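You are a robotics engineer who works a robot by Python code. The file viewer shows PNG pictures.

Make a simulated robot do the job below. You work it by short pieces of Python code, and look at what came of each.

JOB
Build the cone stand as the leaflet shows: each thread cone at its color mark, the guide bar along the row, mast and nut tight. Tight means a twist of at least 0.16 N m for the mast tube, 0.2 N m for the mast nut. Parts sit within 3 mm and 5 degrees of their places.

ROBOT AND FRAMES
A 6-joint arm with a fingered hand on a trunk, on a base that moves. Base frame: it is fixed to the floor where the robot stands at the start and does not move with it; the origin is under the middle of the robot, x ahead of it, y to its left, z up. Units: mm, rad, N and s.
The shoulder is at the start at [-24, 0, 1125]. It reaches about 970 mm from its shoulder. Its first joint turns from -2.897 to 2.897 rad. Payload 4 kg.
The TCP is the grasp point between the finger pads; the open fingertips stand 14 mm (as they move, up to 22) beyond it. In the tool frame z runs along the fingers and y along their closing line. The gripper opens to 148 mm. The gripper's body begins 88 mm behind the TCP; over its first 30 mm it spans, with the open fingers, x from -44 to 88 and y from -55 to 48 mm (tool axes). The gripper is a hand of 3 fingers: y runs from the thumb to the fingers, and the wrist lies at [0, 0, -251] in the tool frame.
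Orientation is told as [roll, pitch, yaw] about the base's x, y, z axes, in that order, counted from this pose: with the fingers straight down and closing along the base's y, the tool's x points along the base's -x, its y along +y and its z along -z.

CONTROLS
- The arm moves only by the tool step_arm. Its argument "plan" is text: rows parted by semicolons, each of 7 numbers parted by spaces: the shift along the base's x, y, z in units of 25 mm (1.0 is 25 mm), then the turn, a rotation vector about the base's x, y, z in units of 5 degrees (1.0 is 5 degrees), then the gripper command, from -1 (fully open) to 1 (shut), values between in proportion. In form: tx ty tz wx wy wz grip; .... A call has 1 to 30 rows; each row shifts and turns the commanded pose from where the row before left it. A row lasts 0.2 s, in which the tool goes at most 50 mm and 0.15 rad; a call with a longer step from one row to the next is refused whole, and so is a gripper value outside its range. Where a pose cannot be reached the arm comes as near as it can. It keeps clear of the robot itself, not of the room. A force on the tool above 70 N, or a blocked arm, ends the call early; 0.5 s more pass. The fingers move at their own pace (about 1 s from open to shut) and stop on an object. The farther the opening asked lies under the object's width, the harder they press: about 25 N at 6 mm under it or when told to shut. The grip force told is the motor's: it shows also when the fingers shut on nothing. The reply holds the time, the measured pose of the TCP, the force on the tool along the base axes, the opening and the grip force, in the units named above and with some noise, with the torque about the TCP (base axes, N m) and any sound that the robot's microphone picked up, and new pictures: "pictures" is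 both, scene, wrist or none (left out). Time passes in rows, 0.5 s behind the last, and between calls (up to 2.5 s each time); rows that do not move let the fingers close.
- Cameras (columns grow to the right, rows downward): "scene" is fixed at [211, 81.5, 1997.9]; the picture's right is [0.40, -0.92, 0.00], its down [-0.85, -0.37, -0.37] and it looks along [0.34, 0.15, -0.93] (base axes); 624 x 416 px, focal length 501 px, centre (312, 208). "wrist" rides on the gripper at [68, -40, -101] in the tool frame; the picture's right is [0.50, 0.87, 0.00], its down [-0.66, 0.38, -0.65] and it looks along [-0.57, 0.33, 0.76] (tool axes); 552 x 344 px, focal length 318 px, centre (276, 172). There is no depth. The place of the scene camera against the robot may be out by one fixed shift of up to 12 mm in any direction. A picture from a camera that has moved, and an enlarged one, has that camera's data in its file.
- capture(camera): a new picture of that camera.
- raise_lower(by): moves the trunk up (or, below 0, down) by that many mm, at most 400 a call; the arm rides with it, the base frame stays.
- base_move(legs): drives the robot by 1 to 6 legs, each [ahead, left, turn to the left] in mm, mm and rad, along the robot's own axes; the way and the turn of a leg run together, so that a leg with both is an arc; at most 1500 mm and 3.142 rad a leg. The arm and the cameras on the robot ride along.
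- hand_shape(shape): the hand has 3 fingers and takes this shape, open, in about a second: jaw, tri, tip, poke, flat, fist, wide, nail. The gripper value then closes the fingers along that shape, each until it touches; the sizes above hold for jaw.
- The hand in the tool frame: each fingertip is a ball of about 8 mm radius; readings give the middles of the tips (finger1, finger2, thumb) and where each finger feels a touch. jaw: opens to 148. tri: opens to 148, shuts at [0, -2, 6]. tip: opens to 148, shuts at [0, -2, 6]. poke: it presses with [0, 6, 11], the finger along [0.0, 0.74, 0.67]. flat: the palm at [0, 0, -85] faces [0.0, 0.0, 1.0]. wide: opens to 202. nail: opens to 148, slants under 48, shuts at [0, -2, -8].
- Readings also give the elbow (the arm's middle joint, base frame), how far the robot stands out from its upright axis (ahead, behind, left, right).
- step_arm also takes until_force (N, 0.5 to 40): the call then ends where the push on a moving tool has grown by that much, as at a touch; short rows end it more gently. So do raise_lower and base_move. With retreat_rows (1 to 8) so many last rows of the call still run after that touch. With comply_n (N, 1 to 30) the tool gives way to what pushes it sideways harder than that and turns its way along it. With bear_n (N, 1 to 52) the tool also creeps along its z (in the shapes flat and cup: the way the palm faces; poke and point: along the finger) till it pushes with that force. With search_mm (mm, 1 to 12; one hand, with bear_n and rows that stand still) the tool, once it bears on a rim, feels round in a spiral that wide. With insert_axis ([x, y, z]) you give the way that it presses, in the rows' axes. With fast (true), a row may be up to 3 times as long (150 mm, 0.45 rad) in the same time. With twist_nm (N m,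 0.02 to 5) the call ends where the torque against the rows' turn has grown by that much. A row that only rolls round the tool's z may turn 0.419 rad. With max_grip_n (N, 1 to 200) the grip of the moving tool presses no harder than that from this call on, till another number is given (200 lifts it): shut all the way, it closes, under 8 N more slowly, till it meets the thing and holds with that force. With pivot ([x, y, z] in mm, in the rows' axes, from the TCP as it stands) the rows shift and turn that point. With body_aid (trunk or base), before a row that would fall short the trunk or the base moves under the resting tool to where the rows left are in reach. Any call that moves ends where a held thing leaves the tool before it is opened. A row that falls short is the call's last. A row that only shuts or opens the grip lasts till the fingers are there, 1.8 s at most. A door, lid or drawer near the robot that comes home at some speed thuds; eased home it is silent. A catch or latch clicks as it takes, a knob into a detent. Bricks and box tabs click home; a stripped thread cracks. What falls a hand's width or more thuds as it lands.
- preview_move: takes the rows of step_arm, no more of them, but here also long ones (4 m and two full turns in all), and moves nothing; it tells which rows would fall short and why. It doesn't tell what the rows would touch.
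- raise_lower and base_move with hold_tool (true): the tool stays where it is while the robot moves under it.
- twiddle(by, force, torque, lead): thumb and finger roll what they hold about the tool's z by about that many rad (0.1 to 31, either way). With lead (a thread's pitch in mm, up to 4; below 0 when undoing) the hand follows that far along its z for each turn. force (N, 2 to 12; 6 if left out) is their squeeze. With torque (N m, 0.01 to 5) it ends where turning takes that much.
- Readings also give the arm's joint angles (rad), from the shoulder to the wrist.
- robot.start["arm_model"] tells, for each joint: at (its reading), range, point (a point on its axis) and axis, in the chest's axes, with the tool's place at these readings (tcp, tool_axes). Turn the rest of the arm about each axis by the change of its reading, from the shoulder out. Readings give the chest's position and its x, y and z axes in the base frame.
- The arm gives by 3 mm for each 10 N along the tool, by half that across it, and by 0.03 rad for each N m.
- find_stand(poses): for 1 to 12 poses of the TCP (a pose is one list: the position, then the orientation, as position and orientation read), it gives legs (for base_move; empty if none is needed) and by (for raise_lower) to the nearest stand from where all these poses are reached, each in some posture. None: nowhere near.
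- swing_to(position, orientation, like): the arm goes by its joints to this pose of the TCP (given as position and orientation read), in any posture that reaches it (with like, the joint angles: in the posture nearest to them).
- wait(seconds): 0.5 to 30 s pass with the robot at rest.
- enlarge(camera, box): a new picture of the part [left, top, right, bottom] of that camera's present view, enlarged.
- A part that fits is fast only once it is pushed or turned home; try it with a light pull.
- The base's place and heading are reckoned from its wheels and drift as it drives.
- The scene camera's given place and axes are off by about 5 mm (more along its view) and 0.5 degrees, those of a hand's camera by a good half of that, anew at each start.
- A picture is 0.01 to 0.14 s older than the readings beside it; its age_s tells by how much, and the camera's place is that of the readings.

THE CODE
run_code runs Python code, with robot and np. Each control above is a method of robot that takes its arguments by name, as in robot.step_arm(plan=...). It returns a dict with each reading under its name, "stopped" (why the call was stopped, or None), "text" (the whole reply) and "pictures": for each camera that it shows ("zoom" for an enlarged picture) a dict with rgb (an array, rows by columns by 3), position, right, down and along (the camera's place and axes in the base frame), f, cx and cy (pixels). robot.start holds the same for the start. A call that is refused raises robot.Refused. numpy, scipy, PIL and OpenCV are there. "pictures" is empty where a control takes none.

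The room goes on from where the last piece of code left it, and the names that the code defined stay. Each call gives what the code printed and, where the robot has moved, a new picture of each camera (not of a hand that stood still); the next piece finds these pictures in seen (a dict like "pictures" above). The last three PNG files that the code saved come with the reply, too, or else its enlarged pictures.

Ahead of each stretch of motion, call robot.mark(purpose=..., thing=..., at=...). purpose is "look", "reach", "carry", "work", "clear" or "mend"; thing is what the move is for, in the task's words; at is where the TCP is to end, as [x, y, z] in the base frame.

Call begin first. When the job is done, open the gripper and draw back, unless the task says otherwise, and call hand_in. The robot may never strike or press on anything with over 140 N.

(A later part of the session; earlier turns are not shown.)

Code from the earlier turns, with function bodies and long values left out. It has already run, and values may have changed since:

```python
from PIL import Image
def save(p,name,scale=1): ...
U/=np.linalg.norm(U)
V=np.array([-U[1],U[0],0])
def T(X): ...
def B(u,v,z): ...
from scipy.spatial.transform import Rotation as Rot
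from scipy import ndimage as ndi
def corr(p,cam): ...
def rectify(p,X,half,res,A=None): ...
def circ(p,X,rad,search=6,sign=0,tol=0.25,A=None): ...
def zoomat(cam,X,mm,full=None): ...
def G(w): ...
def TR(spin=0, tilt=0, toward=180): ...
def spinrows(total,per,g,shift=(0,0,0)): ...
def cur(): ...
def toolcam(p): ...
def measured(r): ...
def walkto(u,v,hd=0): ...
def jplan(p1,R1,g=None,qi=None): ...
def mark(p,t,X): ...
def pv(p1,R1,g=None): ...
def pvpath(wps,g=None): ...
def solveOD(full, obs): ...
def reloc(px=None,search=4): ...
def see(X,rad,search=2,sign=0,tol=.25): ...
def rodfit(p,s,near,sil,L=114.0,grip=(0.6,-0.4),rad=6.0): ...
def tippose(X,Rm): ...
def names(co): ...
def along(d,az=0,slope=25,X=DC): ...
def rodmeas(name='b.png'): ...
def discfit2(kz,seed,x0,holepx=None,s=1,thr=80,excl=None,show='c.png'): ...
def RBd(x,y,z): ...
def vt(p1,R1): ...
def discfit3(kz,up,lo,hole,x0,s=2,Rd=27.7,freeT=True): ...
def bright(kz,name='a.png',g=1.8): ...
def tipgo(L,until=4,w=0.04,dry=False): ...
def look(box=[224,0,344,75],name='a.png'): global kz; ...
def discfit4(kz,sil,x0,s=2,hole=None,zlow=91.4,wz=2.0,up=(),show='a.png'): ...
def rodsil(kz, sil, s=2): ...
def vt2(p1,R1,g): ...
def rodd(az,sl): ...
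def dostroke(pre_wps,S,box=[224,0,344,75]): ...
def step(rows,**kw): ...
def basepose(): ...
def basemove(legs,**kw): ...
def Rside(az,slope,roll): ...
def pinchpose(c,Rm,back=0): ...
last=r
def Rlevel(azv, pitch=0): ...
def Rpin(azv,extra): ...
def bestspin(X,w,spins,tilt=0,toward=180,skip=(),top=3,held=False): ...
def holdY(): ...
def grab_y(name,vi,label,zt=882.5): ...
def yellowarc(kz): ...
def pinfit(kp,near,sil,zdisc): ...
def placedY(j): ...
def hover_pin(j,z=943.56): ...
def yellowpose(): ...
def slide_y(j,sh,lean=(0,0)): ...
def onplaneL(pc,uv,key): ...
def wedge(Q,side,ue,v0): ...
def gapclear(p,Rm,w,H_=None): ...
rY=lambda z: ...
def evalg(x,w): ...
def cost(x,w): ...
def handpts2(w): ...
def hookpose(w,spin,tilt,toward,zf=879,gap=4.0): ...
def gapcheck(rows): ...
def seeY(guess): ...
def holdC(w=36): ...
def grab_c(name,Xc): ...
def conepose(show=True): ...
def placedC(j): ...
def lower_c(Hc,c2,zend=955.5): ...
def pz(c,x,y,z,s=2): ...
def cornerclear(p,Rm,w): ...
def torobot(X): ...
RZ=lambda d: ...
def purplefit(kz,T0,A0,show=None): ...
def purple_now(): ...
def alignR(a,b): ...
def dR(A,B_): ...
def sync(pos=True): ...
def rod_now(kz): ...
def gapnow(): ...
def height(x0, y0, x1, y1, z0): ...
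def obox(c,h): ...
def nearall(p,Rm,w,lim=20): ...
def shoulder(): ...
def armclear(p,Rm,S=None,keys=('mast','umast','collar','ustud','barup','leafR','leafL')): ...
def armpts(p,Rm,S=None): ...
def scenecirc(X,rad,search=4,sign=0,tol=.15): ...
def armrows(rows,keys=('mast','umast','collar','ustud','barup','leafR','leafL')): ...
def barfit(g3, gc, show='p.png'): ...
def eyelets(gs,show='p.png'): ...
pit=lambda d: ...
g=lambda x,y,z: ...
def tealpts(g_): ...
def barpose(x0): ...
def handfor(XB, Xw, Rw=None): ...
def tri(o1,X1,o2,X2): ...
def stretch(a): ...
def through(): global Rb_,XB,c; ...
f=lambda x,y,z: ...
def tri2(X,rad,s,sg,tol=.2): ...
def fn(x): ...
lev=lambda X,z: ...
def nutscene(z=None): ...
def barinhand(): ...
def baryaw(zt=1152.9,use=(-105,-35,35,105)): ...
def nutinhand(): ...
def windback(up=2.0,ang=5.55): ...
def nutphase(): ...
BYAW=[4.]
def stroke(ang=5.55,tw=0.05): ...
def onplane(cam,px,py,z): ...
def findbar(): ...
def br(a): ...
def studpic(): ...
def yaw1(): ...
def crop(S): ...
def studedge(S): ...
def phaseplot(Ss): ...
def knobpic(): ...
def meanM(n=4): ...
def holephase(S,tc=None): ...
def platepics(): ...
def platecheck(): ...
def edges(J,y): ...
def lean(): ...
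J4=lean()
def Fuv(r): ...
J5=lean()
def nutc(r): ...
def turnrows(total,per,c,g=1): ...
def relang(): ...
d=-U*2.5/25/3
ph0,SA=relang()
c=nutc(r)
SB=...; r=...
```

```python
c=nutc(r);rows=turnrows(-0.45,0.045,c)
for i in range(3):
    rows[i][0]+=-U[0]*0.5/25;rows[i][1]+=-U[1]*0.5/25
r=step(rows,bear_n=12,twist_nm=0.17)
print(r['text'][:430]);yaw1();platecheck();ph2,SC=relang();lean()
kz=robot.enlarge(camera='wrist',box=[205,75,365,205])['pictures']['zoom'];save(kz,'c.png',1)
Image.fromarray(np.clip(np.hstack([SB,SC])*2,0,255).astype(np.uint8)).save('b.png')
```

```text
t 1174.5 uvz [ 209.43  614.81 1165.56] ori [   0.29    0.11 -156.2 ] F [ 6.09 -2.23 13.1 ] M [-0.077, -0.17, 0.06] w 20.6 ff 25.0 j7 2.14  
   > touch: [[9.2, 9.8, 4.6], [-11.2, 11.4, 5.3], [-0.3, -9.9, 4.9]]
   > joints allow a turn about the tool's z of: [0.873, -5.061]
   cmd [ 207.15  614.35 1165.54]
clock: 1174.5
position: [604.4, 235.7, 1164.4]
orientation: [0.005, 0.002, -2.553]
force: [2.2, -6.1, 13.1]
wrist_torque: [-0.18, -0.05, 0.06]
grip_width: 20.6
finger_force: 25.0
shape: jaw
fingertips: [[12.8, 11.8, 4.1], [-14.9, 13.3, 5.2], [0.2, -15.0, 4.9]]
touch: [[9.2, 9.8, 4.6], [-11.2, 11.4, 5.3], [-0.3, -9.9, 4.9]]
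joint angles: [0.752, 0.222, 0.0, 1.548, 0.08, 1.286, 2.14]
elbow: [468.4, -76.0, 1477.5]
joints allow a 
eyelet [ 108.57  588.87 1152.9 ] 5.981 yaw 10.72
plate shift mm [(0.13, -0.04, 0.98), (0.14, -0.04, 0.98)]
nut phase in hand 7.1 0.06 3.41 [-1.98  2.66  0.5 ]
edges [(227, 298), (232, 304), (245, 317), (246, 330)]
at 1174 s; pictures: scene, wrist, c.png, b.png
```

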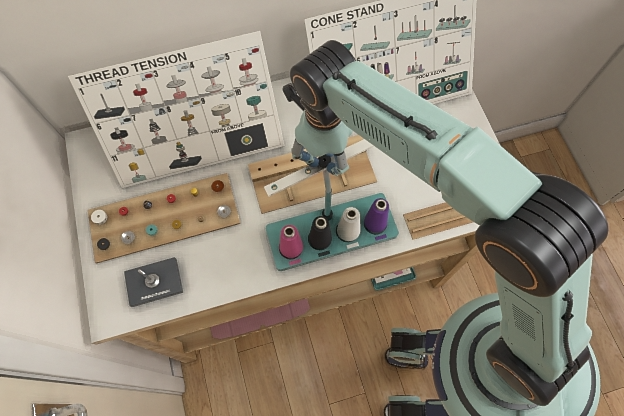

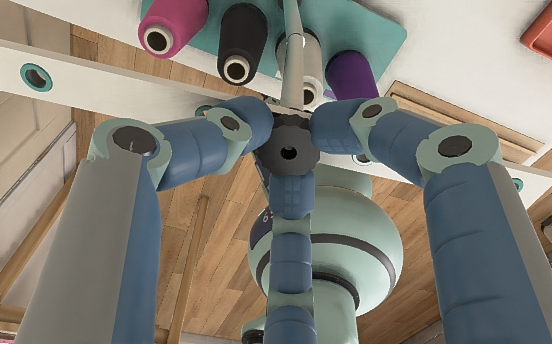

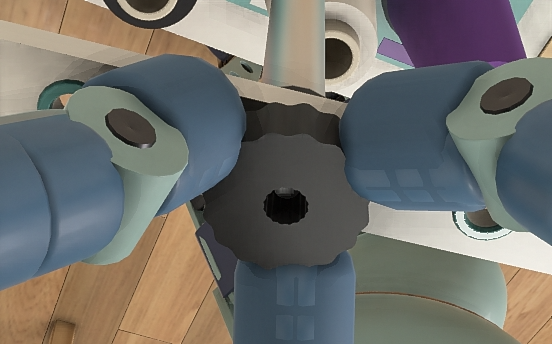

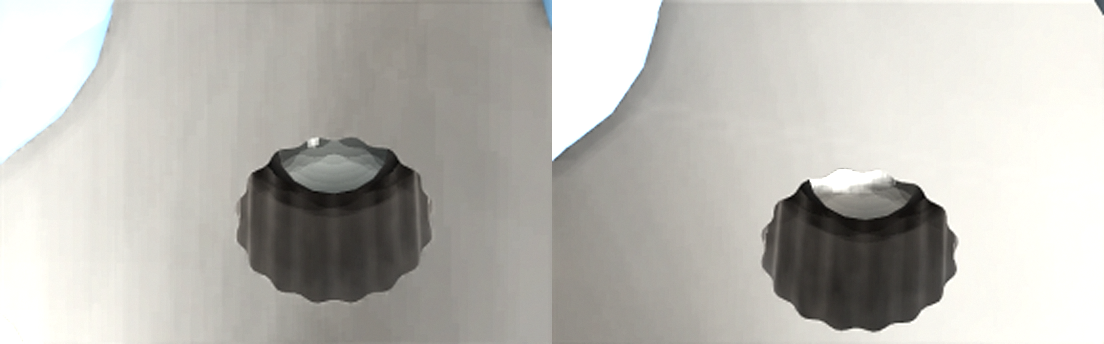

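```python
rows=turnrows(-0.8,0.06,np.array([0,1.2,0.]))
r=step(rows,bear_n=12,twist_nm=0.17)
print(r['text'][:430]);yaw1();platecheck();ph3,SD=relang();lean();Bc=barinhand()
kz=robot.enlarge(camera='wrist',box=[205,75,365,205])['pictures']['zoom'];save(kz,'c.png',1)
Image.fromarray(np.clip(np.hstack([SC,SD])*2,0,255).astype(np.uint8)).save('b.png')
```

```text
t 1180.0 uvz [ 211.8   615.64 1166.42] ori [  0.29   0.97 158.64] F [ 5.46 -2.35  1.8 ] M [-0.019, -0.101, 0.19] w 20.5 ff 25.2 j7 2.93 STOP stopped in row 14: the torque grew by the amount asked; the commanded pose is now the measured one
   > touch: [[10.3, 8.7, 5.1], [-12.3, 7.8, 5.3], [-0.7, -9.8, 5.1]]
   > joints allow a turn about the tool's z of: [0.0, -5.934]
   cmd [ 211.8   615.64 1166.42]
clock: 1180.0
position: [605.7, 234.8, 1165.5]
orientation: [0.005, 0.017, 2.942]
force: [1.7, -5.7, 1.8]
wrist_torque: [-0.09, -0.05, 0.19]
grip_width: 20.5
finger_force: 25.2
shape: jaw
fingertips: [[13.4, 11.0, 5.5], [-16.1, 9.8, 5.3], [0.2, -15.0, 4.9]]
touch: [[10.3, 8.7, 5.1], [-12.3, 7.8, 5.3], [-0.7, -9.8, 5.1]]
joint angles: [0.75, 0.216, 0.0, 1.552, 0.068, 1.286, 2.93]
elbow: [463.1, -75.6, 1476.9]
joints allow a tur
no eyelet
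plate shift mm [(0.07, -0.02, 0.99), (0.09, -0.0, 0.98)]
nut phase in hand 2.5 0.071 3.35 [-0.41  1.91  0.5 ]
edges [(200, 300), (233, 305), (245, 317), (247, 330)]
eyelets seen [-35]
at 1180 s; pictures: scene, wrist, c.png, b.png
```

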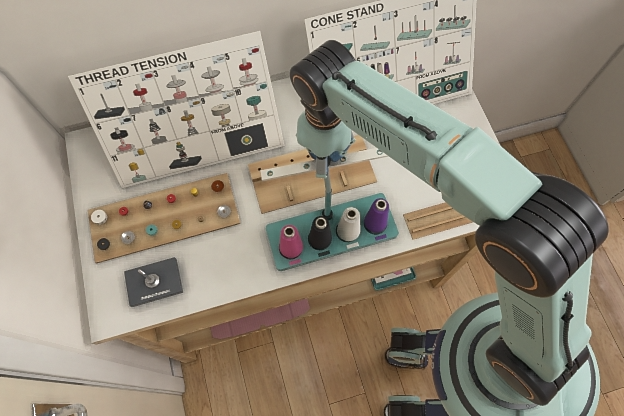

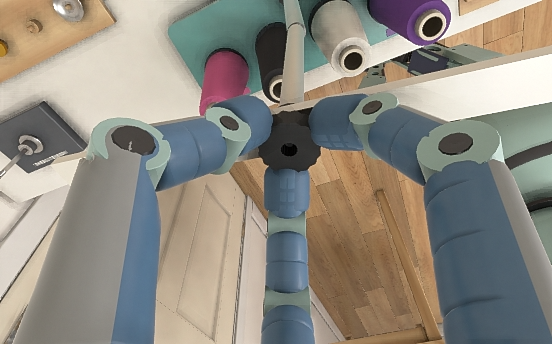

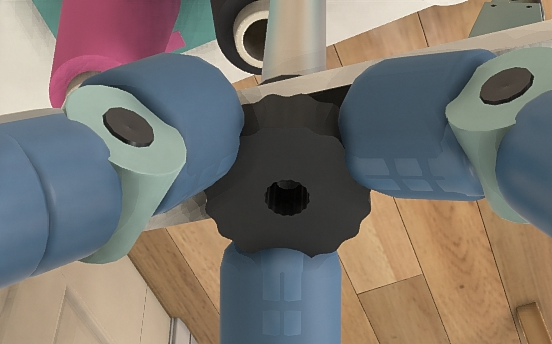

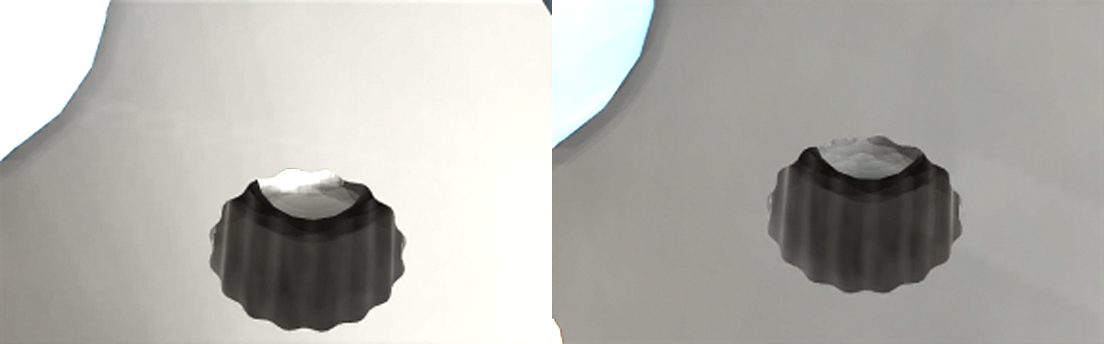

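```python
def yaw2(cu=213.0,cv=612.5,use=(-105,105,-35,35)):
    Es=[];a=np.radians(BYAW[0]);ims=[]
    for s in use:
        Xw=B(cu+s*np.cos(a),cv+s*np.sin(a),1152.9);zp=corr(zoomat('scene',Xw,22),'scene');im,n=rectify(zp,Xw,22,0.2);g_=im.astype(float)
        m=(g_[...,1]-g_[...,0]>22)&(g_[...,1]>=g_[...,2]-4)&(g_[...,1]<150);lab,k=ndi.label(ndi.binary_fill_holes(ndi.binary_closing(m,iterations=2)))
        cand=[i+1 for i in range(k) if 1500<(lab==i+1).sum()<3800]
        if not cand: continue
        cy,cx=ndi.center_of_mass(lab==cand[0]);Xg=Xw+U*(cx-n)*0.2-V*(cy-n)*0.2
        Xs,rad,e,dbg=circ(zp,Xg,6.05,1.5,1,.08);ims.append(dbg)
        if abs(rad-6.05)<0.2 and e<0.08: Es.append(np.r_[s,T(Xs)[:2]])
    Es=np.array(Es)
    if ims: Image.fromarray(np.hstack(ims)).save('p.png')
    if len(Es)>=2:
        pu=np.polyfit(Es[:,0],Es[:,1],1);pv_=np.polyfit(Es[:,0],Es[:,2],1);BYAW[0]=np.degrees(np.arctan2(pv_[0],pu[0]));print('bar yaw',round(BYAW[0],2),'centre',pu[1].round(2),pv_[1].round(2),'scale',np.hypot(pu[0],pv_[0]).round(4),Es[:,0])
    elif len(Es)==1:
        s=Es[0,0];BYAW[0]=np.degrees(np.arctan2((Es[0,2]-cv)/s,(Es[0,1]-cu)/s));print('one eyelet',Es.round(2),'yaw',round(BYAW[0],2))
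    else: print('none')
BYAW[0]=-7;yaw2()
print(last['wrist_torque'])
```

```text
bar yaw -3.41 centre 211.85 612.35 scale 0.9935 [-105.  -35.]
[-0.09, -0.05, 0.19]
at 1180 s; pictures: p.png
```

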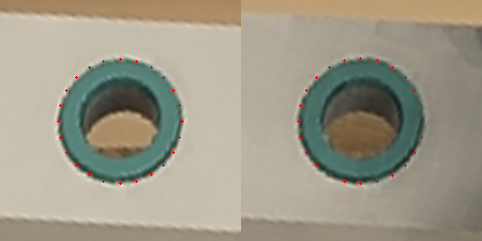

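```python
p,Rm=cur();print(T(p),Rot.from_matrix(TR(158.64)@Rm.T).as_rotvec(degrees=True))
```

```text
[ 211.8   615.64 1166.42] [0.53 1.07 0.51]
at 1180 s; pictures: none, as the robot has not moved
```

```python
p,Rm=cur();tgt=B(223.4,612.2,p[2]);d=(tgt-p)/25/6;tl=np.array([0.53,1.07,0])/5/6
mark('work','mast nut',tgt+np.array([0,0,2.0]))
rows=[[d[0],d[1],0,tl[0],tl[1],(8/5/2 if i<2 else 0),1] for i in range(6)]
r=step(rows);print(Fuv(r),r['wrist_torque'])
r=step([[0,0,0,0,0,0,G(34)],[0,0,2.0/25,0,0,0,G(34)]]+spinrows(np.radians(112),0.35,G(34)))
yaw2(223.3,610.8);N_=nutinhand();Bc=barinhand();platecheck();J6=lean();ph4,SE=relang()
Image.fromarray(J6).save('b.png')
```

```text
t 1181.7 uvz [ 220.26  613.7  1166.54] ori [ -0.23  -0.06 166.43] F [ 0.72 -0.08  2.8 ] M [0.017, -0.027, -0.04] w 19.5 ff 25.2 j7 2.758  
   > touch: [[8.2, 8.8, 3.9], [-14.0, 5.5, 4.8], [-0.9, -11.8, 6.3]]
   > joints allow a turn about the tool's z of: [0.175, -5.76]
   cmd [ 223.4   612.2  1166.42]
[ 0.72 -0.08  2.8 ] [-0.01, -0.03, -0.04]
t 1184.4 uvz [ 220.18  612.6  1166.79] ori [ -0.52  -0.63 -81.6 ] F [-0.21 -3.99  0.1 ] M [-0.059, 0.023, -0.1] w 34.5 ff 0.0 j7 0.808  
   > touch: [[17.1, 11.9, 8.7], [-22.4, 11.4, 15.5], -]
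   > joints allow a turn about the tool's z of: [2.094, -3.665]
   cmd [ 223.4   612.2  1168.42]
bar yaw -1.28 centre 223.33 623.62 scale 0.9995 [-105.  -35.]
nut hole in tool [3.58 1.8  1.  ] 3.253 0.067
eyelets seen [-35]
plate shift mm [(-0.31, -1.33, 0.61), (-0.23, -1.33, 0.76)]
edges [(200, 327), (251, 325), (255, 324), (247, 329)]
nut phase in hand 10.0 0.098 3.64 [0.57 4.54 0.5 ]
at 1184 s; pictures: scene, wrist, p.png, a.png, b.png
```

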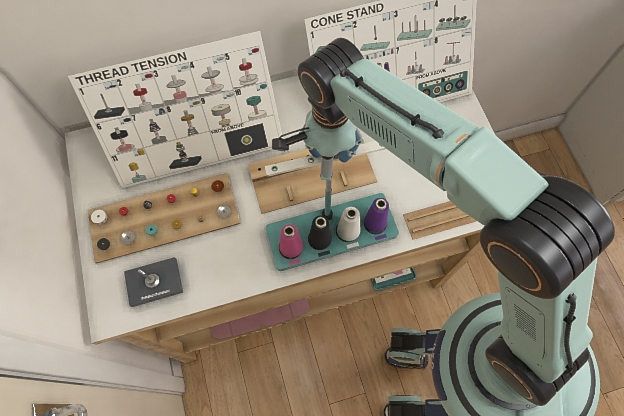

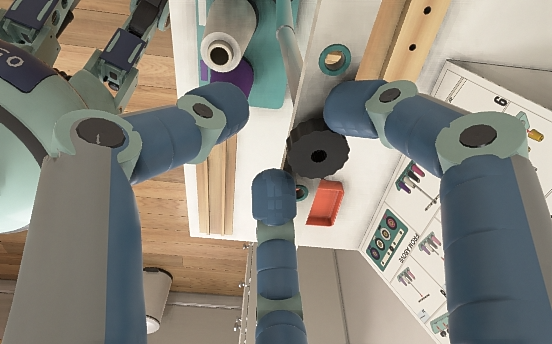

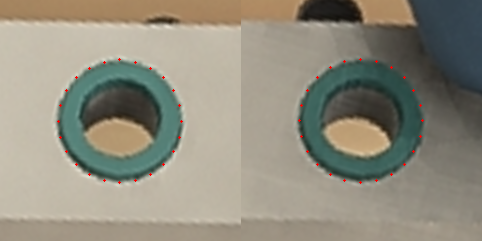

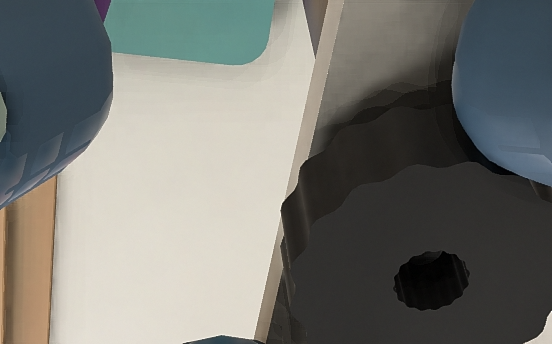

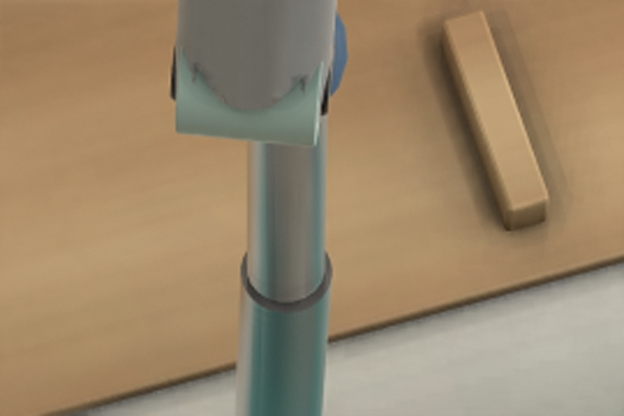

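```python
mark('mend','guide bar',cur()[0]+np.array([0,0,4.0]))
rows=[[0,0,(0.3 if i<4 else 1.4)/25,0,0,-5.5/5,G(34)] for i in range(6)]
r=step(rows);print(r['text'][:400])
yaw2(223.3,611.8);N_=nutinhand();Bc=barinhand();platecheck();J6=lean()
Image.fromarray(J6).save('b.png')
```

```text
t 1186.1 uvz [ 220.09  613.63 1170.26] ori [  -0.29   -0.52 -114.89] F [-0.55  0.59  0.4 ] M [0.019, 0.023, -0.02] w 34.1 ff 0.0 j7 1.382  
   > joints allow a turn about the tool's z of: [1.571, -4.363]
   cmd [ 223.4   612.2  1172.42]
clock: 1186.1
position: [609.8, 227.6, 1169.6]
orientation: [-0.005, -0.009, -1.832]
force: [0.1, 0.8, 0.4]
wrist_torque: [0.03, 0.0, -0.02]
grip_width: 34.1
finger_force: 0.0
shape: jaw
fingertips: [[20.9, 12.9, 5.6], [-20.1, 13.9, 5.0], [0.3, -24.7, 6.2]]
joint angles: [0.782, 0.201, 0.0, 1.564, 0.094, 1.299, 1.382]
elbow: [466.8, -84.1, 1480.0]
joints allow a turn about the tool's z of: [1.571,
bar yaw -1.04 centre 223.11 611.58 scale 1.0001 [-105.  105.]
nut hole in tool [0.24 0.77 1.  ] 3.241 0.054
eyelets [-35, 105] bar centre in tool [-2.7   2.01 18.18]
plate shift mm [(0.07, -0.04, 0.99), (0.09, -0.0, 0.98)]
edges [(271, 339), (268, 337), (261, 330), (249, 332)]
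at 1186 s; pictures: scene, wrist, p.png, a.png, b.png
```

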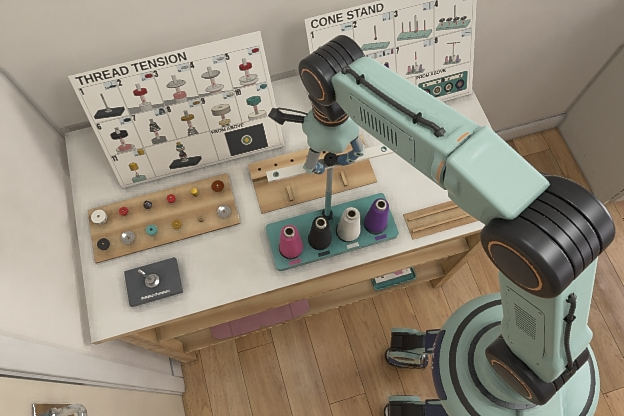

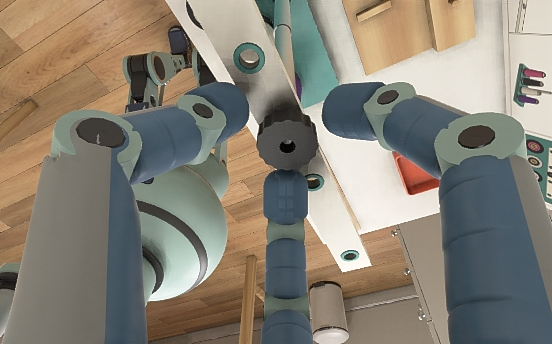

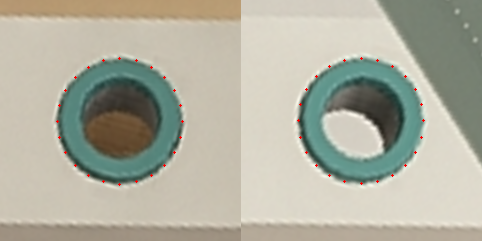

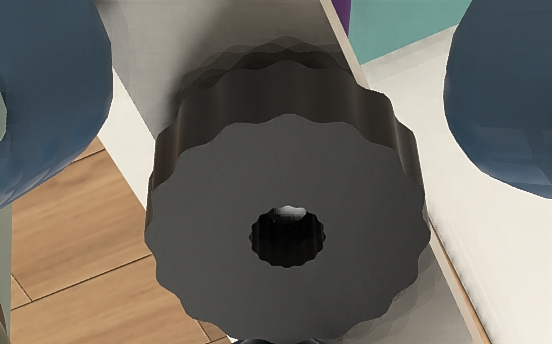

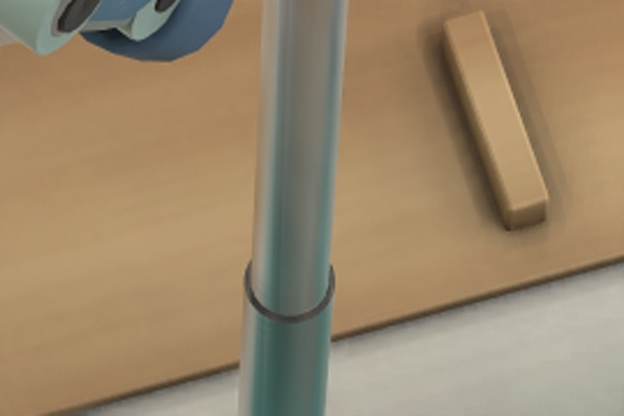

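```python
sync();p,Rm=cur();sh=Rm@np.array([-2.4,1.3,3.0])
mark('work','mast nut',p+sh)
r=step([list(sh/25/2)+[0,0,0,G(34)]]*2+[[0,0,0,0,0,0,1]]*2,max_grip_n=30)
print(r['fingertips'],r['touch']);Bc=barinhand();N_=nutinhand()
```

```text
t 1188.4 uvz [ 223.76  611.65 1167.2 ] ori [  -0.23   -0.4  -114.72] F [-0.4  -0.32  0.7 ] M [0.056, 0.005, 0.02] w 21.9 ff 25.3 j7 1.377  
   > mean force: [-0.03, 0.12, 0.12]
   > touch: [[11.8, 8.0, 4.1], [-10.4, 7.6, 5.4], [0.4, -10.9, 4.4]]
   > joints allow a turn about the tool's z of: [1.571, -4.363]
   cmd [ 222.53  612.36 1167.27]
[[16.6, 9.4, 5.3], [-15.5, 8.1, 4.4], [0.0, -15.6, 4.8]] [[11.8, 8.0, 4.1], [-10.4, 7.6, 5.4], [0.4, -10.9, 4.4]]
eyelets [-35, 35, 105] bar centre in tool [ 0.5   1.62 14.84]
nut hole in tool [1.33 1.86 1.  ] 3.344 0.057
at 1188 s; pictures: scene, wrist, a.png
```

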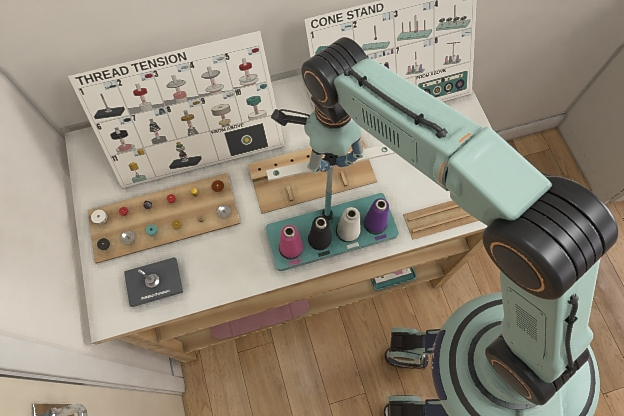

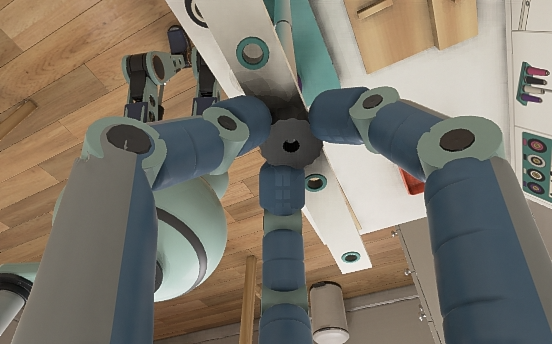

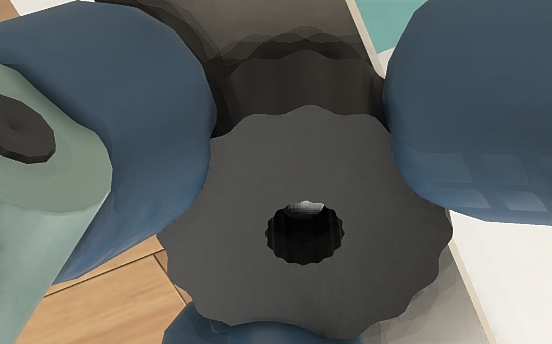

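```python
ph5,SF=relang();b5=BYAW[0];o5=last['orientation'][2]
sh=(-U*16.5-V*2.5);mark('work','mast nut',cur()[0]+sh)
d=sh/25/8;w_=-V*4.0/5/8
rows=[[0,0,0,0,0,0,1]]*2+[[d[0],d[1],0,w_[0],w_[1],0,1]]*8+[[0,0,0,0,0,0,1]]*3
r=step(rows,bear_n=12)
print('F uv',Fuv(r),r['fingertips'],r['touch']);yaw2(211,609.5);platecheck();J7=lean();Bc=barinhand();ph6,SG=relang()
Image.fromarray(J7).save('b.png')
```

```text
nut phase in hand -5.7 0.036 3.34 [1.45 1.72 0.5 ]
t 1191.2 uvz [ 209.39  608.36 1165.15] ori [   3.27   -2.75 -114.77] F [ 5.21  0.46 12.8 ] M [0.07, -0.15, -0.03] w 22.6 ff 24.3 j7 1.468  
   > mean force: [3.78, -4.35, 11.99]
   > touch: [[11.6, 9.6, 5.3], [-10.5, 8.8, 6.1], [1.3, -8.8, 4.3]]
   > joints allow a turn about the tool's z of: [1.396, -4.363]
   cmd [ 206.2   609.85 1164.92]
F uv [ 5.76  0.11 11.99] [[16.6, 10.2, 5.1], [-15.1, 9.2, 4.8], [0.4, -13.9, 3.6]] [[11.6, 9.6, 5.3], [-10.5, 8.8, 6.1], [1.3, -8.8, 4.3]]
one eyelet [[-105.    106.88  607.84]] yaw 0.91
plate shift mm [(0.06, -0.03, 0.99), (0.09, -0.0, 0.98)]
edges [(228, 299), (233, 305), (245, 317), (246, 330)]
eyelets seen [35]
nut phase in hand -7.4 0.066 3.4 [0.59 3.7  0.5 ]
at 1191 s; pictures: scene, wrist, p.png, b.png
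```

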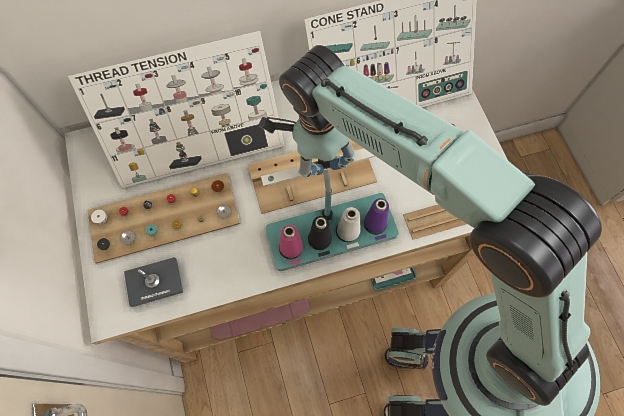

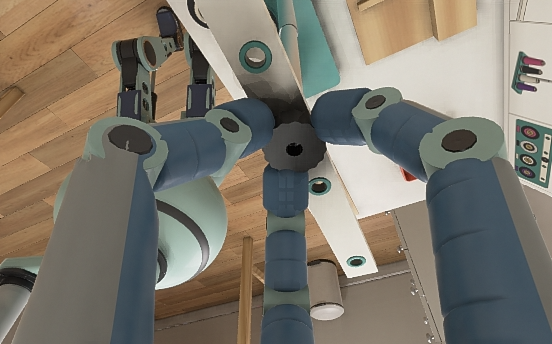

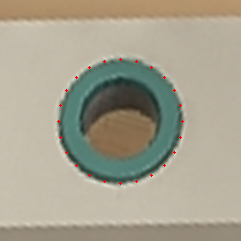

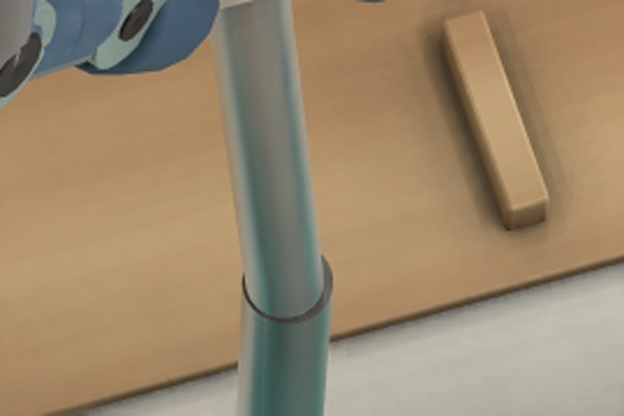

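```python
d=-U*4.5/25/4
r=step([[d[0],d[1],0,0,0,0,1]]*4+[[0,0,0,0,0,0,1]]*3,bear_n=13)
F_=Fuv(r);print('F uv',F_,r['fingertips'],r['touch']);platecheck();lean();yaw2(210,609.5,use=(-105,));ph6,SG=relang();y6=BYAW[0]
def tiltturn(total,per,c,g=1):
    n=int(np.ceil(abs(total)/per-1e-6));a=total/n;Rm=cur()[1];ax=-Rm[:,2];c=Rm@c;rows=[]
    for i in range(n):
        c2=Rot.from_rotvec(ax*a).apply(c);rows.append(list((c-c2)/25)+list(ax*np.degrees(a)/5)+[g]);c=c2
    return rows
if F_[0]<11:
    r=step(tiltturn(-0.72,0.04,np.array([0,1.5,0.])),bear_n=13,twist_nm=0.28)
    print(r['text'][:600]);yaw2(210,610.5,use=(-105,));platecheck();ph7,SH=relang();lean()
    Image.fromarray(np.clip(np.hstack([SG,SH])*2,0,255).astype(np.uint8)).save('b.png')
```

```text
t 1192.9 uvz [ 207.03  608.37 1164.73] ori [   3.38   -2.81 -114.89] F [10.59 -1.69 14.6 ] M [0.087, -0.255, 0.01] w 23.0 ff 25.0 j7 1.477  
   > mean force: [6.26, -7.68, 14.11]
   > touch: [[12.2, 9.9, 5.1], [-11.8, 10.1, 5.9], [1.4, -8.0, 4.5]]
   > joints allow a turn about the tool's z of: [1.396, -4.363]
   cmd [ 201.74  609.85 1164.32]
F uv [ 9.91 -0.13 14.11] [[16.7, 11.3, 5.0], [-16.2, 10.2, 4.3], [0.3, -12.9, 3.5]] [[12.2, 9.9, 5.1], [-11.8, 10.1, 5.9], [1.4, -8.0, 4.5]]
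plate shift mm [(0.06, -0.03, 0.99), (0.08, -0.0, 0.98)]
edges [(223, 295), (229, 301), (242, 315), (245, 329)]
one eyelet [[-105.    105.88  606.88]] yaw 1.44
nut phase in hand -6.6 0.07 3.41 [-0.12  5.1   0.5 ]
t 1197.6 uvz [ 205.01  609.64 1163.57] ori [   4.24    0.17 -155.68] F [ 8.11  1.43 16.7 ] M [-0.086, -0.306, 0.25] w 24.0 ff 24.7 j7 2.19  
   > touch: [[14.4, 5.3, 3.8], [-9.1, 13.9, 5.6], [0.8, -5.9, 1.9]]
   > joints allow a turn about the tool's z of: [0.698, -5.061]
   cmd [ 201.56  610.87 1163.3 ]
clock: 1197.6
position: [597.8, 235.8, 1163.5]
orientation: [0.074, 0.003, -2.544]
force: [6.3, -5.3, 16.7]
wrist_torque: [-0.29, -0.13, 0.25]
grip_width: 24.0
finger_force: 24.7
shape: jaw
fingertips: [[18.3, 4.1, 4.3], [-12.2, 16.3, 3.0], [0.6, -11.1, 2.0]]
touch: [[14.4, 5.3, 3.8], [-9.1, 13.9, 5.6], [0.8, -5.9, 1.9]]
joint angles: [0.707, 0.237, 0.0, 1.527, 0.019, 1.323, 2.19]
elbow: [463.1, -69.1, 1475.1]
joints allow a turn about the tool's z of: [0.698, -5.061]
trunk travel left (down, up): [-282.0, 35.0]
robot x, y, heading: [426.4, -207.2, 1.928]
stands out: [441.0, 273.0, 345.0, 392.
one eyelet [[-105.    107.    613.34]] yaw -1.58
plate shift mm [(0.02, -0.01, 0.99), (0.05, 0.0, 0.98)]
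nut phase in hand 10.3 0.08 3.46 [-0.25  7.45  0.5 ]
edges [(227, 399), (232, 304), (244, 316), (245, 330)]
at 1198 s; pictures: scene, wrist, p.png, b.png
```

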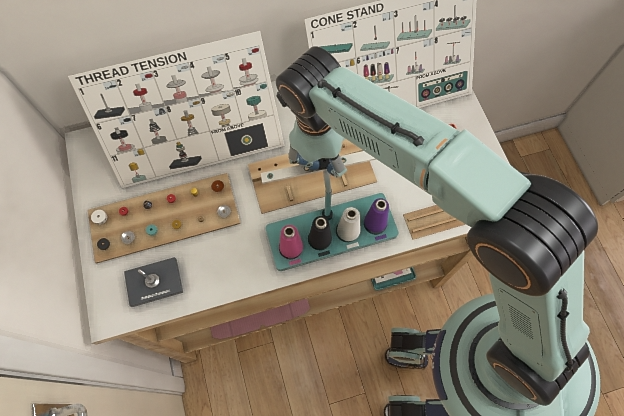

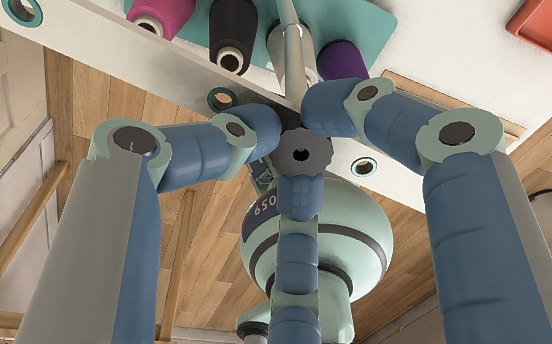

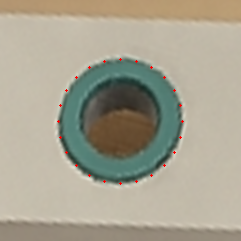

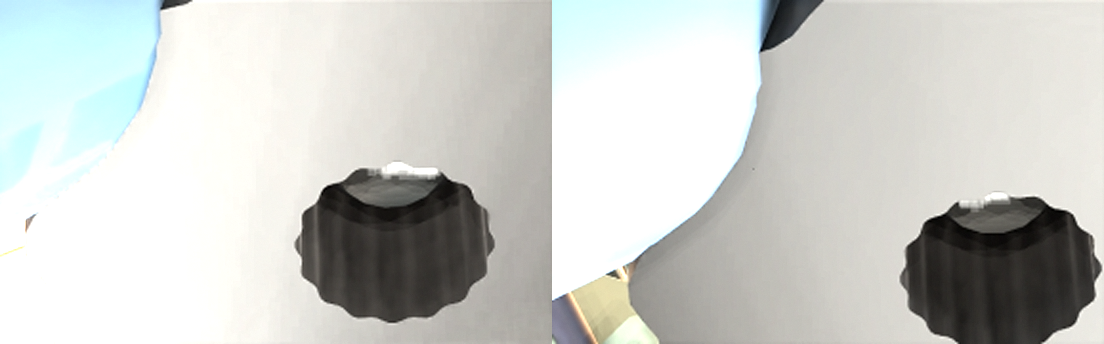

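```python
def axistorque(r):
    Rm=measured(r)[1];c=nutc(r);c[2]=5;rr=Rm@c/1000;M=np.array(r['wrist_torque']);F=np.array(r['force']);ax=-Rm[:,2]
    return (M-np.cross(rr,F))@ax,M@ax,c
print(axistorque(last))
ts=[]
for i in range(3):
    r_=robot.wait(seconds=0.5);t_=axistorque(r_);ts.append(t_[0]);print(np.round(t_[0],3),np.round(t_[1],3),t_[2].round(1),r_['force'],r_['touch'])
yaw2(210,610.5,use=(-105,))
kz=robot.enlarge(camera='wrist',box=[215,85,375,205])['pictures']['zoom'];save(kz,'c.png',1)
```

```text
(np.float64(0.2539019649032562), np.float64(0.25532097363830114), array([1.66, 6.91, 5.  ]))
-0.013 -0.035 [2.9 7.4 5. ] [2.8, -5.0, 14.3] [[14.6, 1.9, 3.5], [-7.0, 15.7, 4.4], [0.6, -5.3, 2.8]]
-0.009 -0.018 [3. 8. 5.] [3.7, -3.7, 14.0] [[14.7, 1.9, 3.2], [-7.5, 15.8, 5.2], [0.9, -5.0, 1.7]]
0.028 0.026 [2.3 7.6 5. ] [4.0, -3.4, 12.8] [[13.9, 2.1, 4.0], [-7.3, 16.2, 5.0], [1.6, -5.2, 1.9]]
one eyelet [[-105.    106.66  606.8 ]] yaw 2.05
at 1199 s; pictures: scene, wrist, p.png, c.png
```

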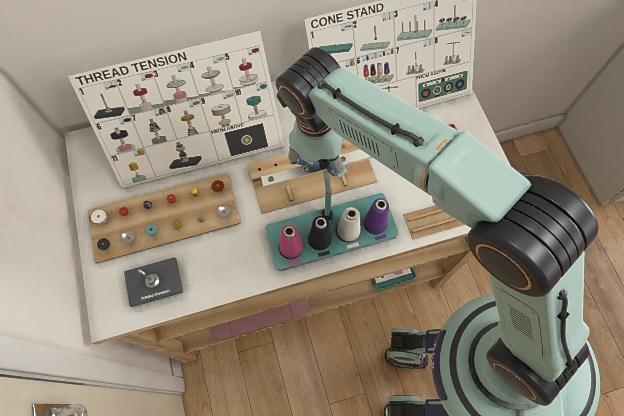

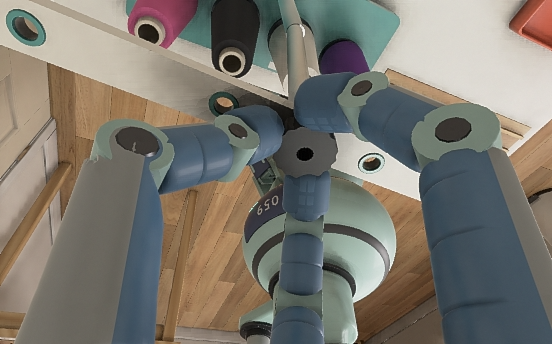

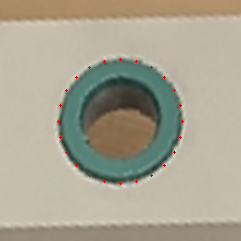

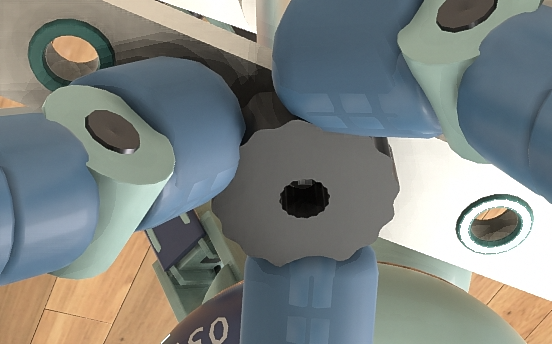

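```python
sh=U*14.5+V*2.0;mark('work','mast nut',cur()[0]+sh+np.array([0,0,6.0]))
d=sh/25/7;w_=V*4.0/5/7
r=step([[d[0],d[1],0,w_[0],w_[1],0,1]]*7,bear_n=2)
print(Fuv(r),r['fingertips'],r['touch'])
r=step([[0,0,2.5/25,0,0,0,G(36)],[0,0,3.5/25,0,0,0,G(42)]])
print(r['text'][:400]);yaw2(223.3,611);N_=nutinhand();Bc=barinhand();platecheck()
```

```text
t 1200.9 uvz [ 209.94  613.13 1165.86] ori [   1.15   -0.34 -156.08] F [-1.77  4.74  7.7 ] M [-0.002, 0.106, 0.06] w 1.0 ff 25.5 j7 2.14 STOP stopped in row 6: the held thing left the tool; the commanded pose is now the measured one
   > joints allow a turn about the tool's z of: [0.873, -5.061]
   cmd [ 209.94  613.13 1165.86]
Traceback (most recent call last):
  File "code386", line 4, in <module>
    print(Fuv(r),r['fingertips'],r['touch'])
                                 ~^^^^^^^^^
KeyError: 'touch'
at 1201 s; pictures: scene, wrist
```

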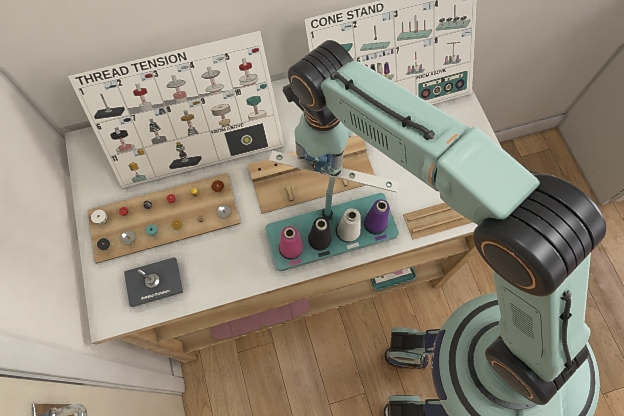

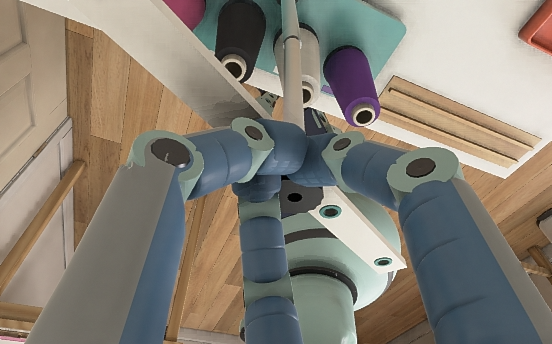

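```python
print(last['text'][:700]);platecheck()
BYAW[0]=-37;yaw2(228,603)
za=robot.enlarge(camera='scene',box=[265,130,415,230])['pictures']['zoom'];save(za,'a.png',2)
kz=robot.enlarge(camera='wrist',box=[200,100,400,240])['pictures']['zoom'];save(kz,'b.png',2)
```

```text
clock: 1200.9
position: [602.9, 234.2, 1164.8]
orientation: [0.02, -0.006, -2.551]
force: [2.5, 4.4, 7.7]
wrist_torque: [0.08, 0.07, 0.06]
grip_width: 1.0
finger_force: 25.5
shape: jaw
fingertips: [[-3.7, 11.3, -0.1], [-9.8, -8.8, 0.7], [-0.3, 1.3, -1.3]]
joint angles: [0.749, 0.218, 0.0, 1.55, 0.073, 1.299, 2.14]
elbow: [469.2, -75.6, 1476.1]
joints allow a turn about the tool's z of: [0.873, -5.061]
trunk travel left (down, up): [-282.0, 35.0]
robot x, y, heading: [426.4, -207.2, 1.928]
stands out: [431.0, 272.0, 344.0, 400.0]
chest position: [446.3, -253.6, 1137.0]
chest axes: [[-0.3465, 0.9298, -0.1242], [-0.9371, -0.3491, 0.0005], [-0.0429, 0.1166, 0.9923]]
stopped in row 6: the held th
plate shift mm [(1.1, 3.57, 0.63), (1.51, 3.31, 0.69)]
none
at 1201 s; pictures: p.png, a.png, b.png
```

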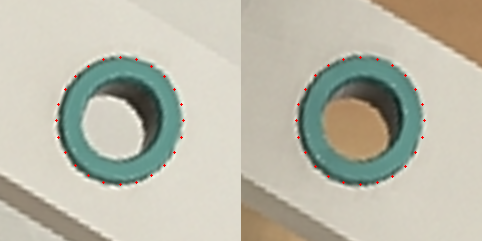

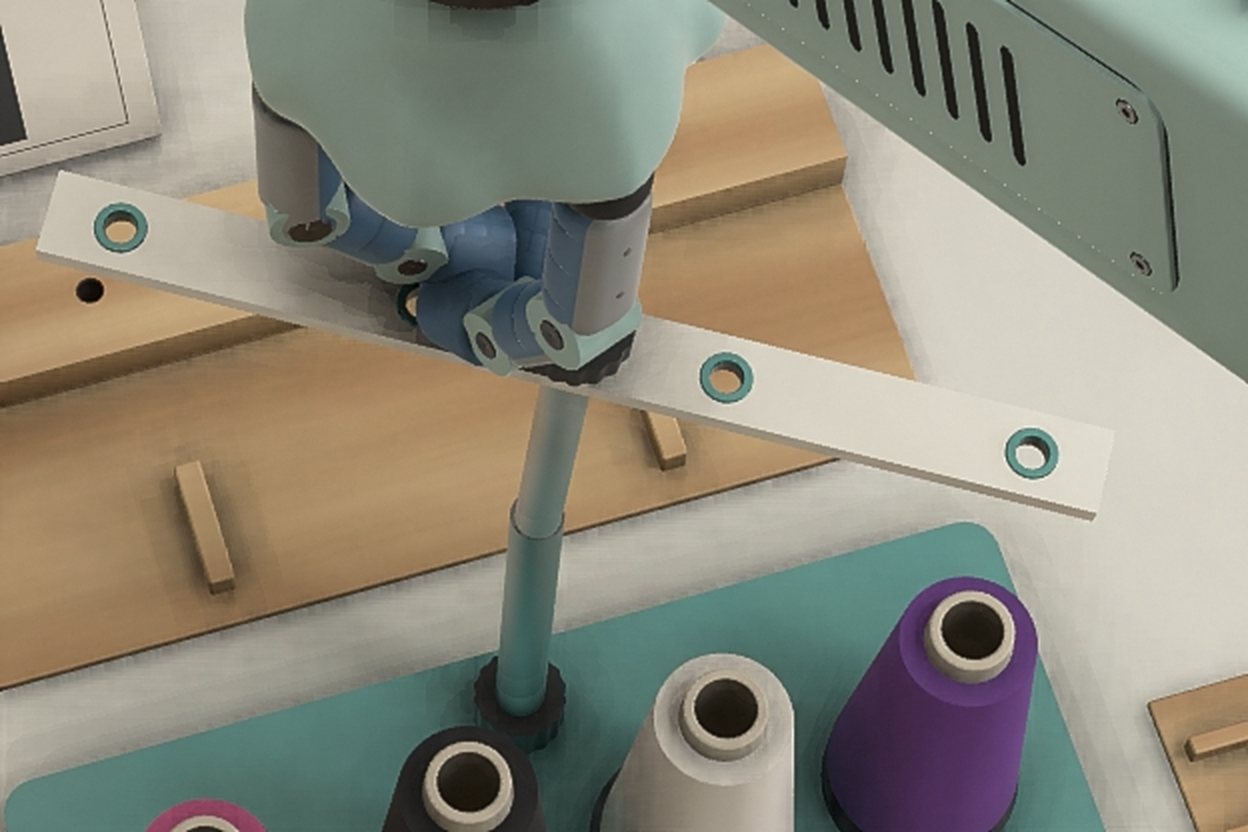

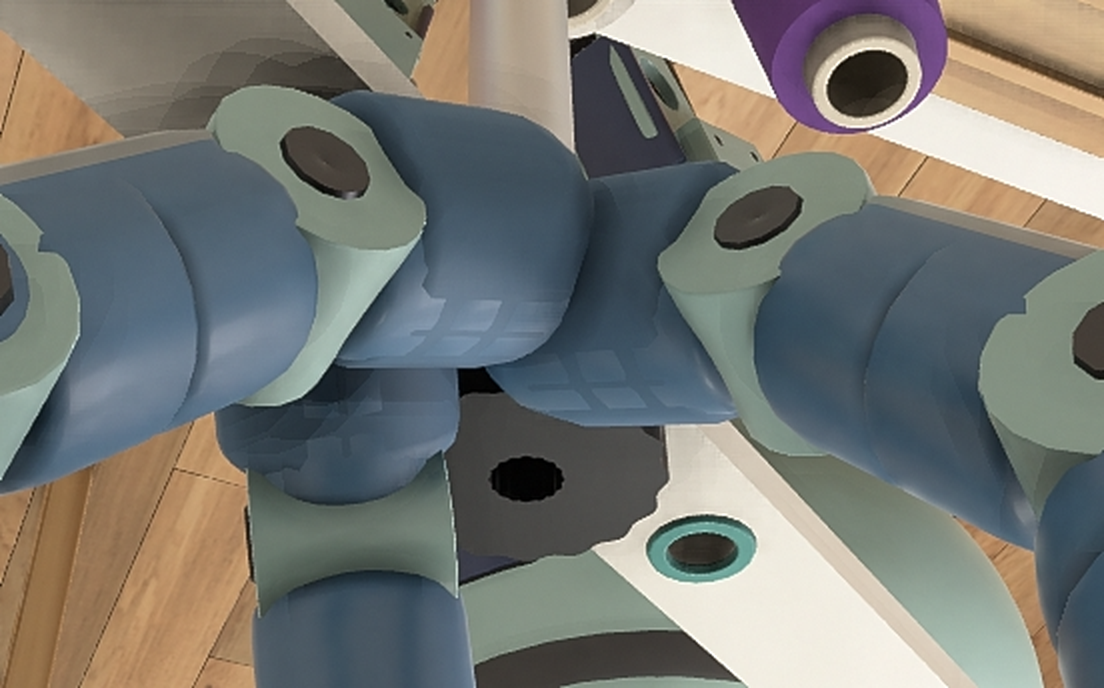

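```python
fs=corr(robot.capture(camera='scene')['pictures']['scene'],'scene');Nn=T(onplane(fs,265+575/8.32,130+340/8.32,1154));print('bar centre',Nn)
dd=np.array([223.3,611.0])-Nn[:2];sh=U*dd[0]+V*dd[1];sh=sh/np.linalg.norm(sh)*(np.linalg.norm(sh)+3);print(dd)
mark('mend','mast nut',cur()[0]+sh)
r=step([list(sh/25/9)+[0,0,0,1]]*9)
print(r['text'][:400]);platecheck();yaw2(223.3,610)
za=robot.enlarge(camera='scene',box=[265,130,415,230])['pictures']['zoom'];save(za,'a.png',1)
```

```text
bar centre [ 223.91  590.78 1154.  ]
[-0.61 20.22]
t 1203.2 uvz [ 210.62  634.2  1163.87] ori [   1.32   -0.34 -156.03] F [0.12 2.64 3.8 ] M [0.0, 0.078, -0.03] w 0.1 ff 24.9 j7 2.122  
   > joints allow a turn about the tool's z of: [0.873, -5.061]
   cmd [ 209.24  636.35 1165.86]
clock: 1203.2
position: [619.6, 247.3, 1162.2]
orientation: [0.023, -0.006, -2.55]
force: [2.1, 1.6, 3.8]
wrist_torque: [0.06, 0.05, -0.03]
grip_width: 0.1
finger_force: 24.9
shape: jaw
fingertips: [[-12.6, 7.2, -5.0], [-7.3, -9.6, 1.0], [-0.4, 5.1, -0.6]]
joint angles: [0.77, 0.276, 0.0, 1.475, 0.072, 1.323, 2.122]
elbow: [476.1, -58.9, 1468.3]
joints allow a turn about the tool's z of: [0.873, -
plate shift mm [(0.04, 0.01, 1.0), (0.07, 0.04, 0.98)]
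bar yaw -30.98 centre 222.21 600.47 scale 0.9969 [105.  35.]
at 1204 s; pictures: scene, wrist, p.png, a.png
```

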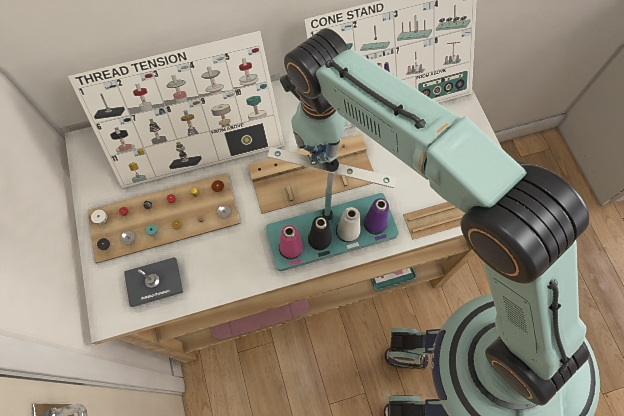

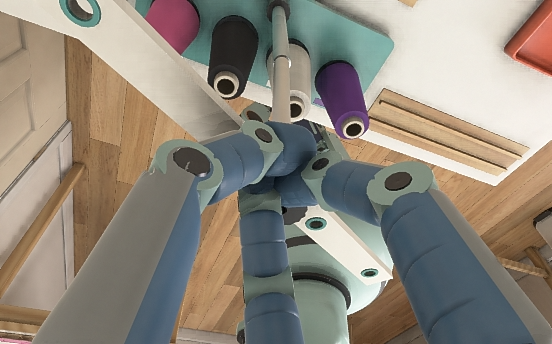

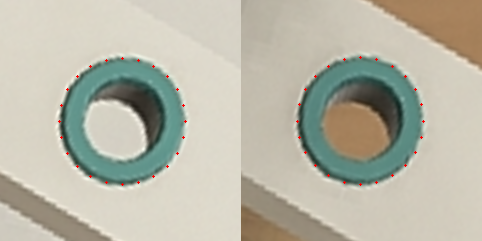

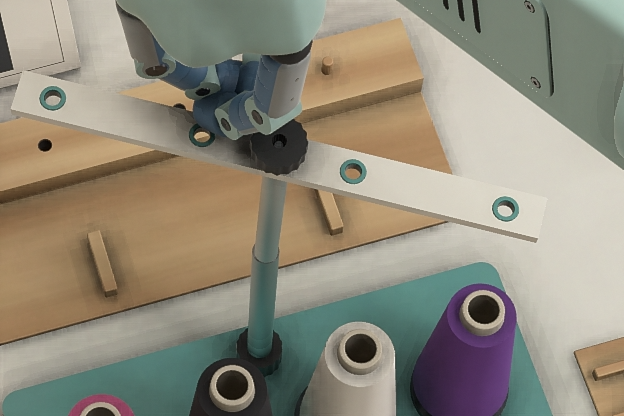

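```python
mark('mend','mast nut',cur()[0]+V*5+np.array([0,0,30.0]))
rows=[list((V*1.5+np.array([0,0,2.0]))/25)+[0,0,0,1]]*4+[[0,0,7/25,0,0,0,1],[0,0,8/25,0,0,0,1],[0,0,7/25,0,0,0,G(44)],[0,0,0,0,0,0,G(44)]]
r=step(rows)
print(r['text'][:400]);platecheck();yaw2(223.3,610);J8=lean()
za=robot.enlarge(camera='scene',box=[265,130,415,230])['pictures']['zoom'];save(za,'a.png',1)
```

```text
t 1206.6 uvz [ 208.99  639.74 1192.14] ori [   1.43   -0.4  -156.08] F [-0.42 -0.04 -0.5 ] M [0.019, 0.023, -0.04] w 43.0 ff 0.1 j7 2.122  
   > joints allow a turn about the tool's z of: [0.873, -5.061]
   cmd [ 209.24  642.35 1195.86]
clock: 1206.6
position: [622.7, 253.0, 1191.1]
orientation: [0.025, -0.007, -2.551]
force: [-0.3, 0.3, -0.5]
wrist_torque: [0.03, 0.0, -0.04]
grip_width: 43.0
finger_force: 0.1
shape: jaw
fingertips: [[25.7, 15.0, 5.6], [-25.5, 14.9, 6.4], [-0.2, -30.1, 5.8]]
joint angles: [0.777, 0.281, 0.0, 1.384, 0.07, 1.407, 2.122]
elbow: [478.2, -55.7, 1468.8]
joints allow a turn about the tool's z of: [0.873
plate shift mm [(0.04, 0.01, 0.99), (0.07, 0.05, 0.99)]
bar yaw -31.27 centre 223.34 603.75 scale 1.0023 [-105.  105.  -35.   35.]
edges [(285, 353), (279, 348), (266, 334), (248, 332)]
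at 1207 s; pictures: scene, wrist, p.png, a.png
```

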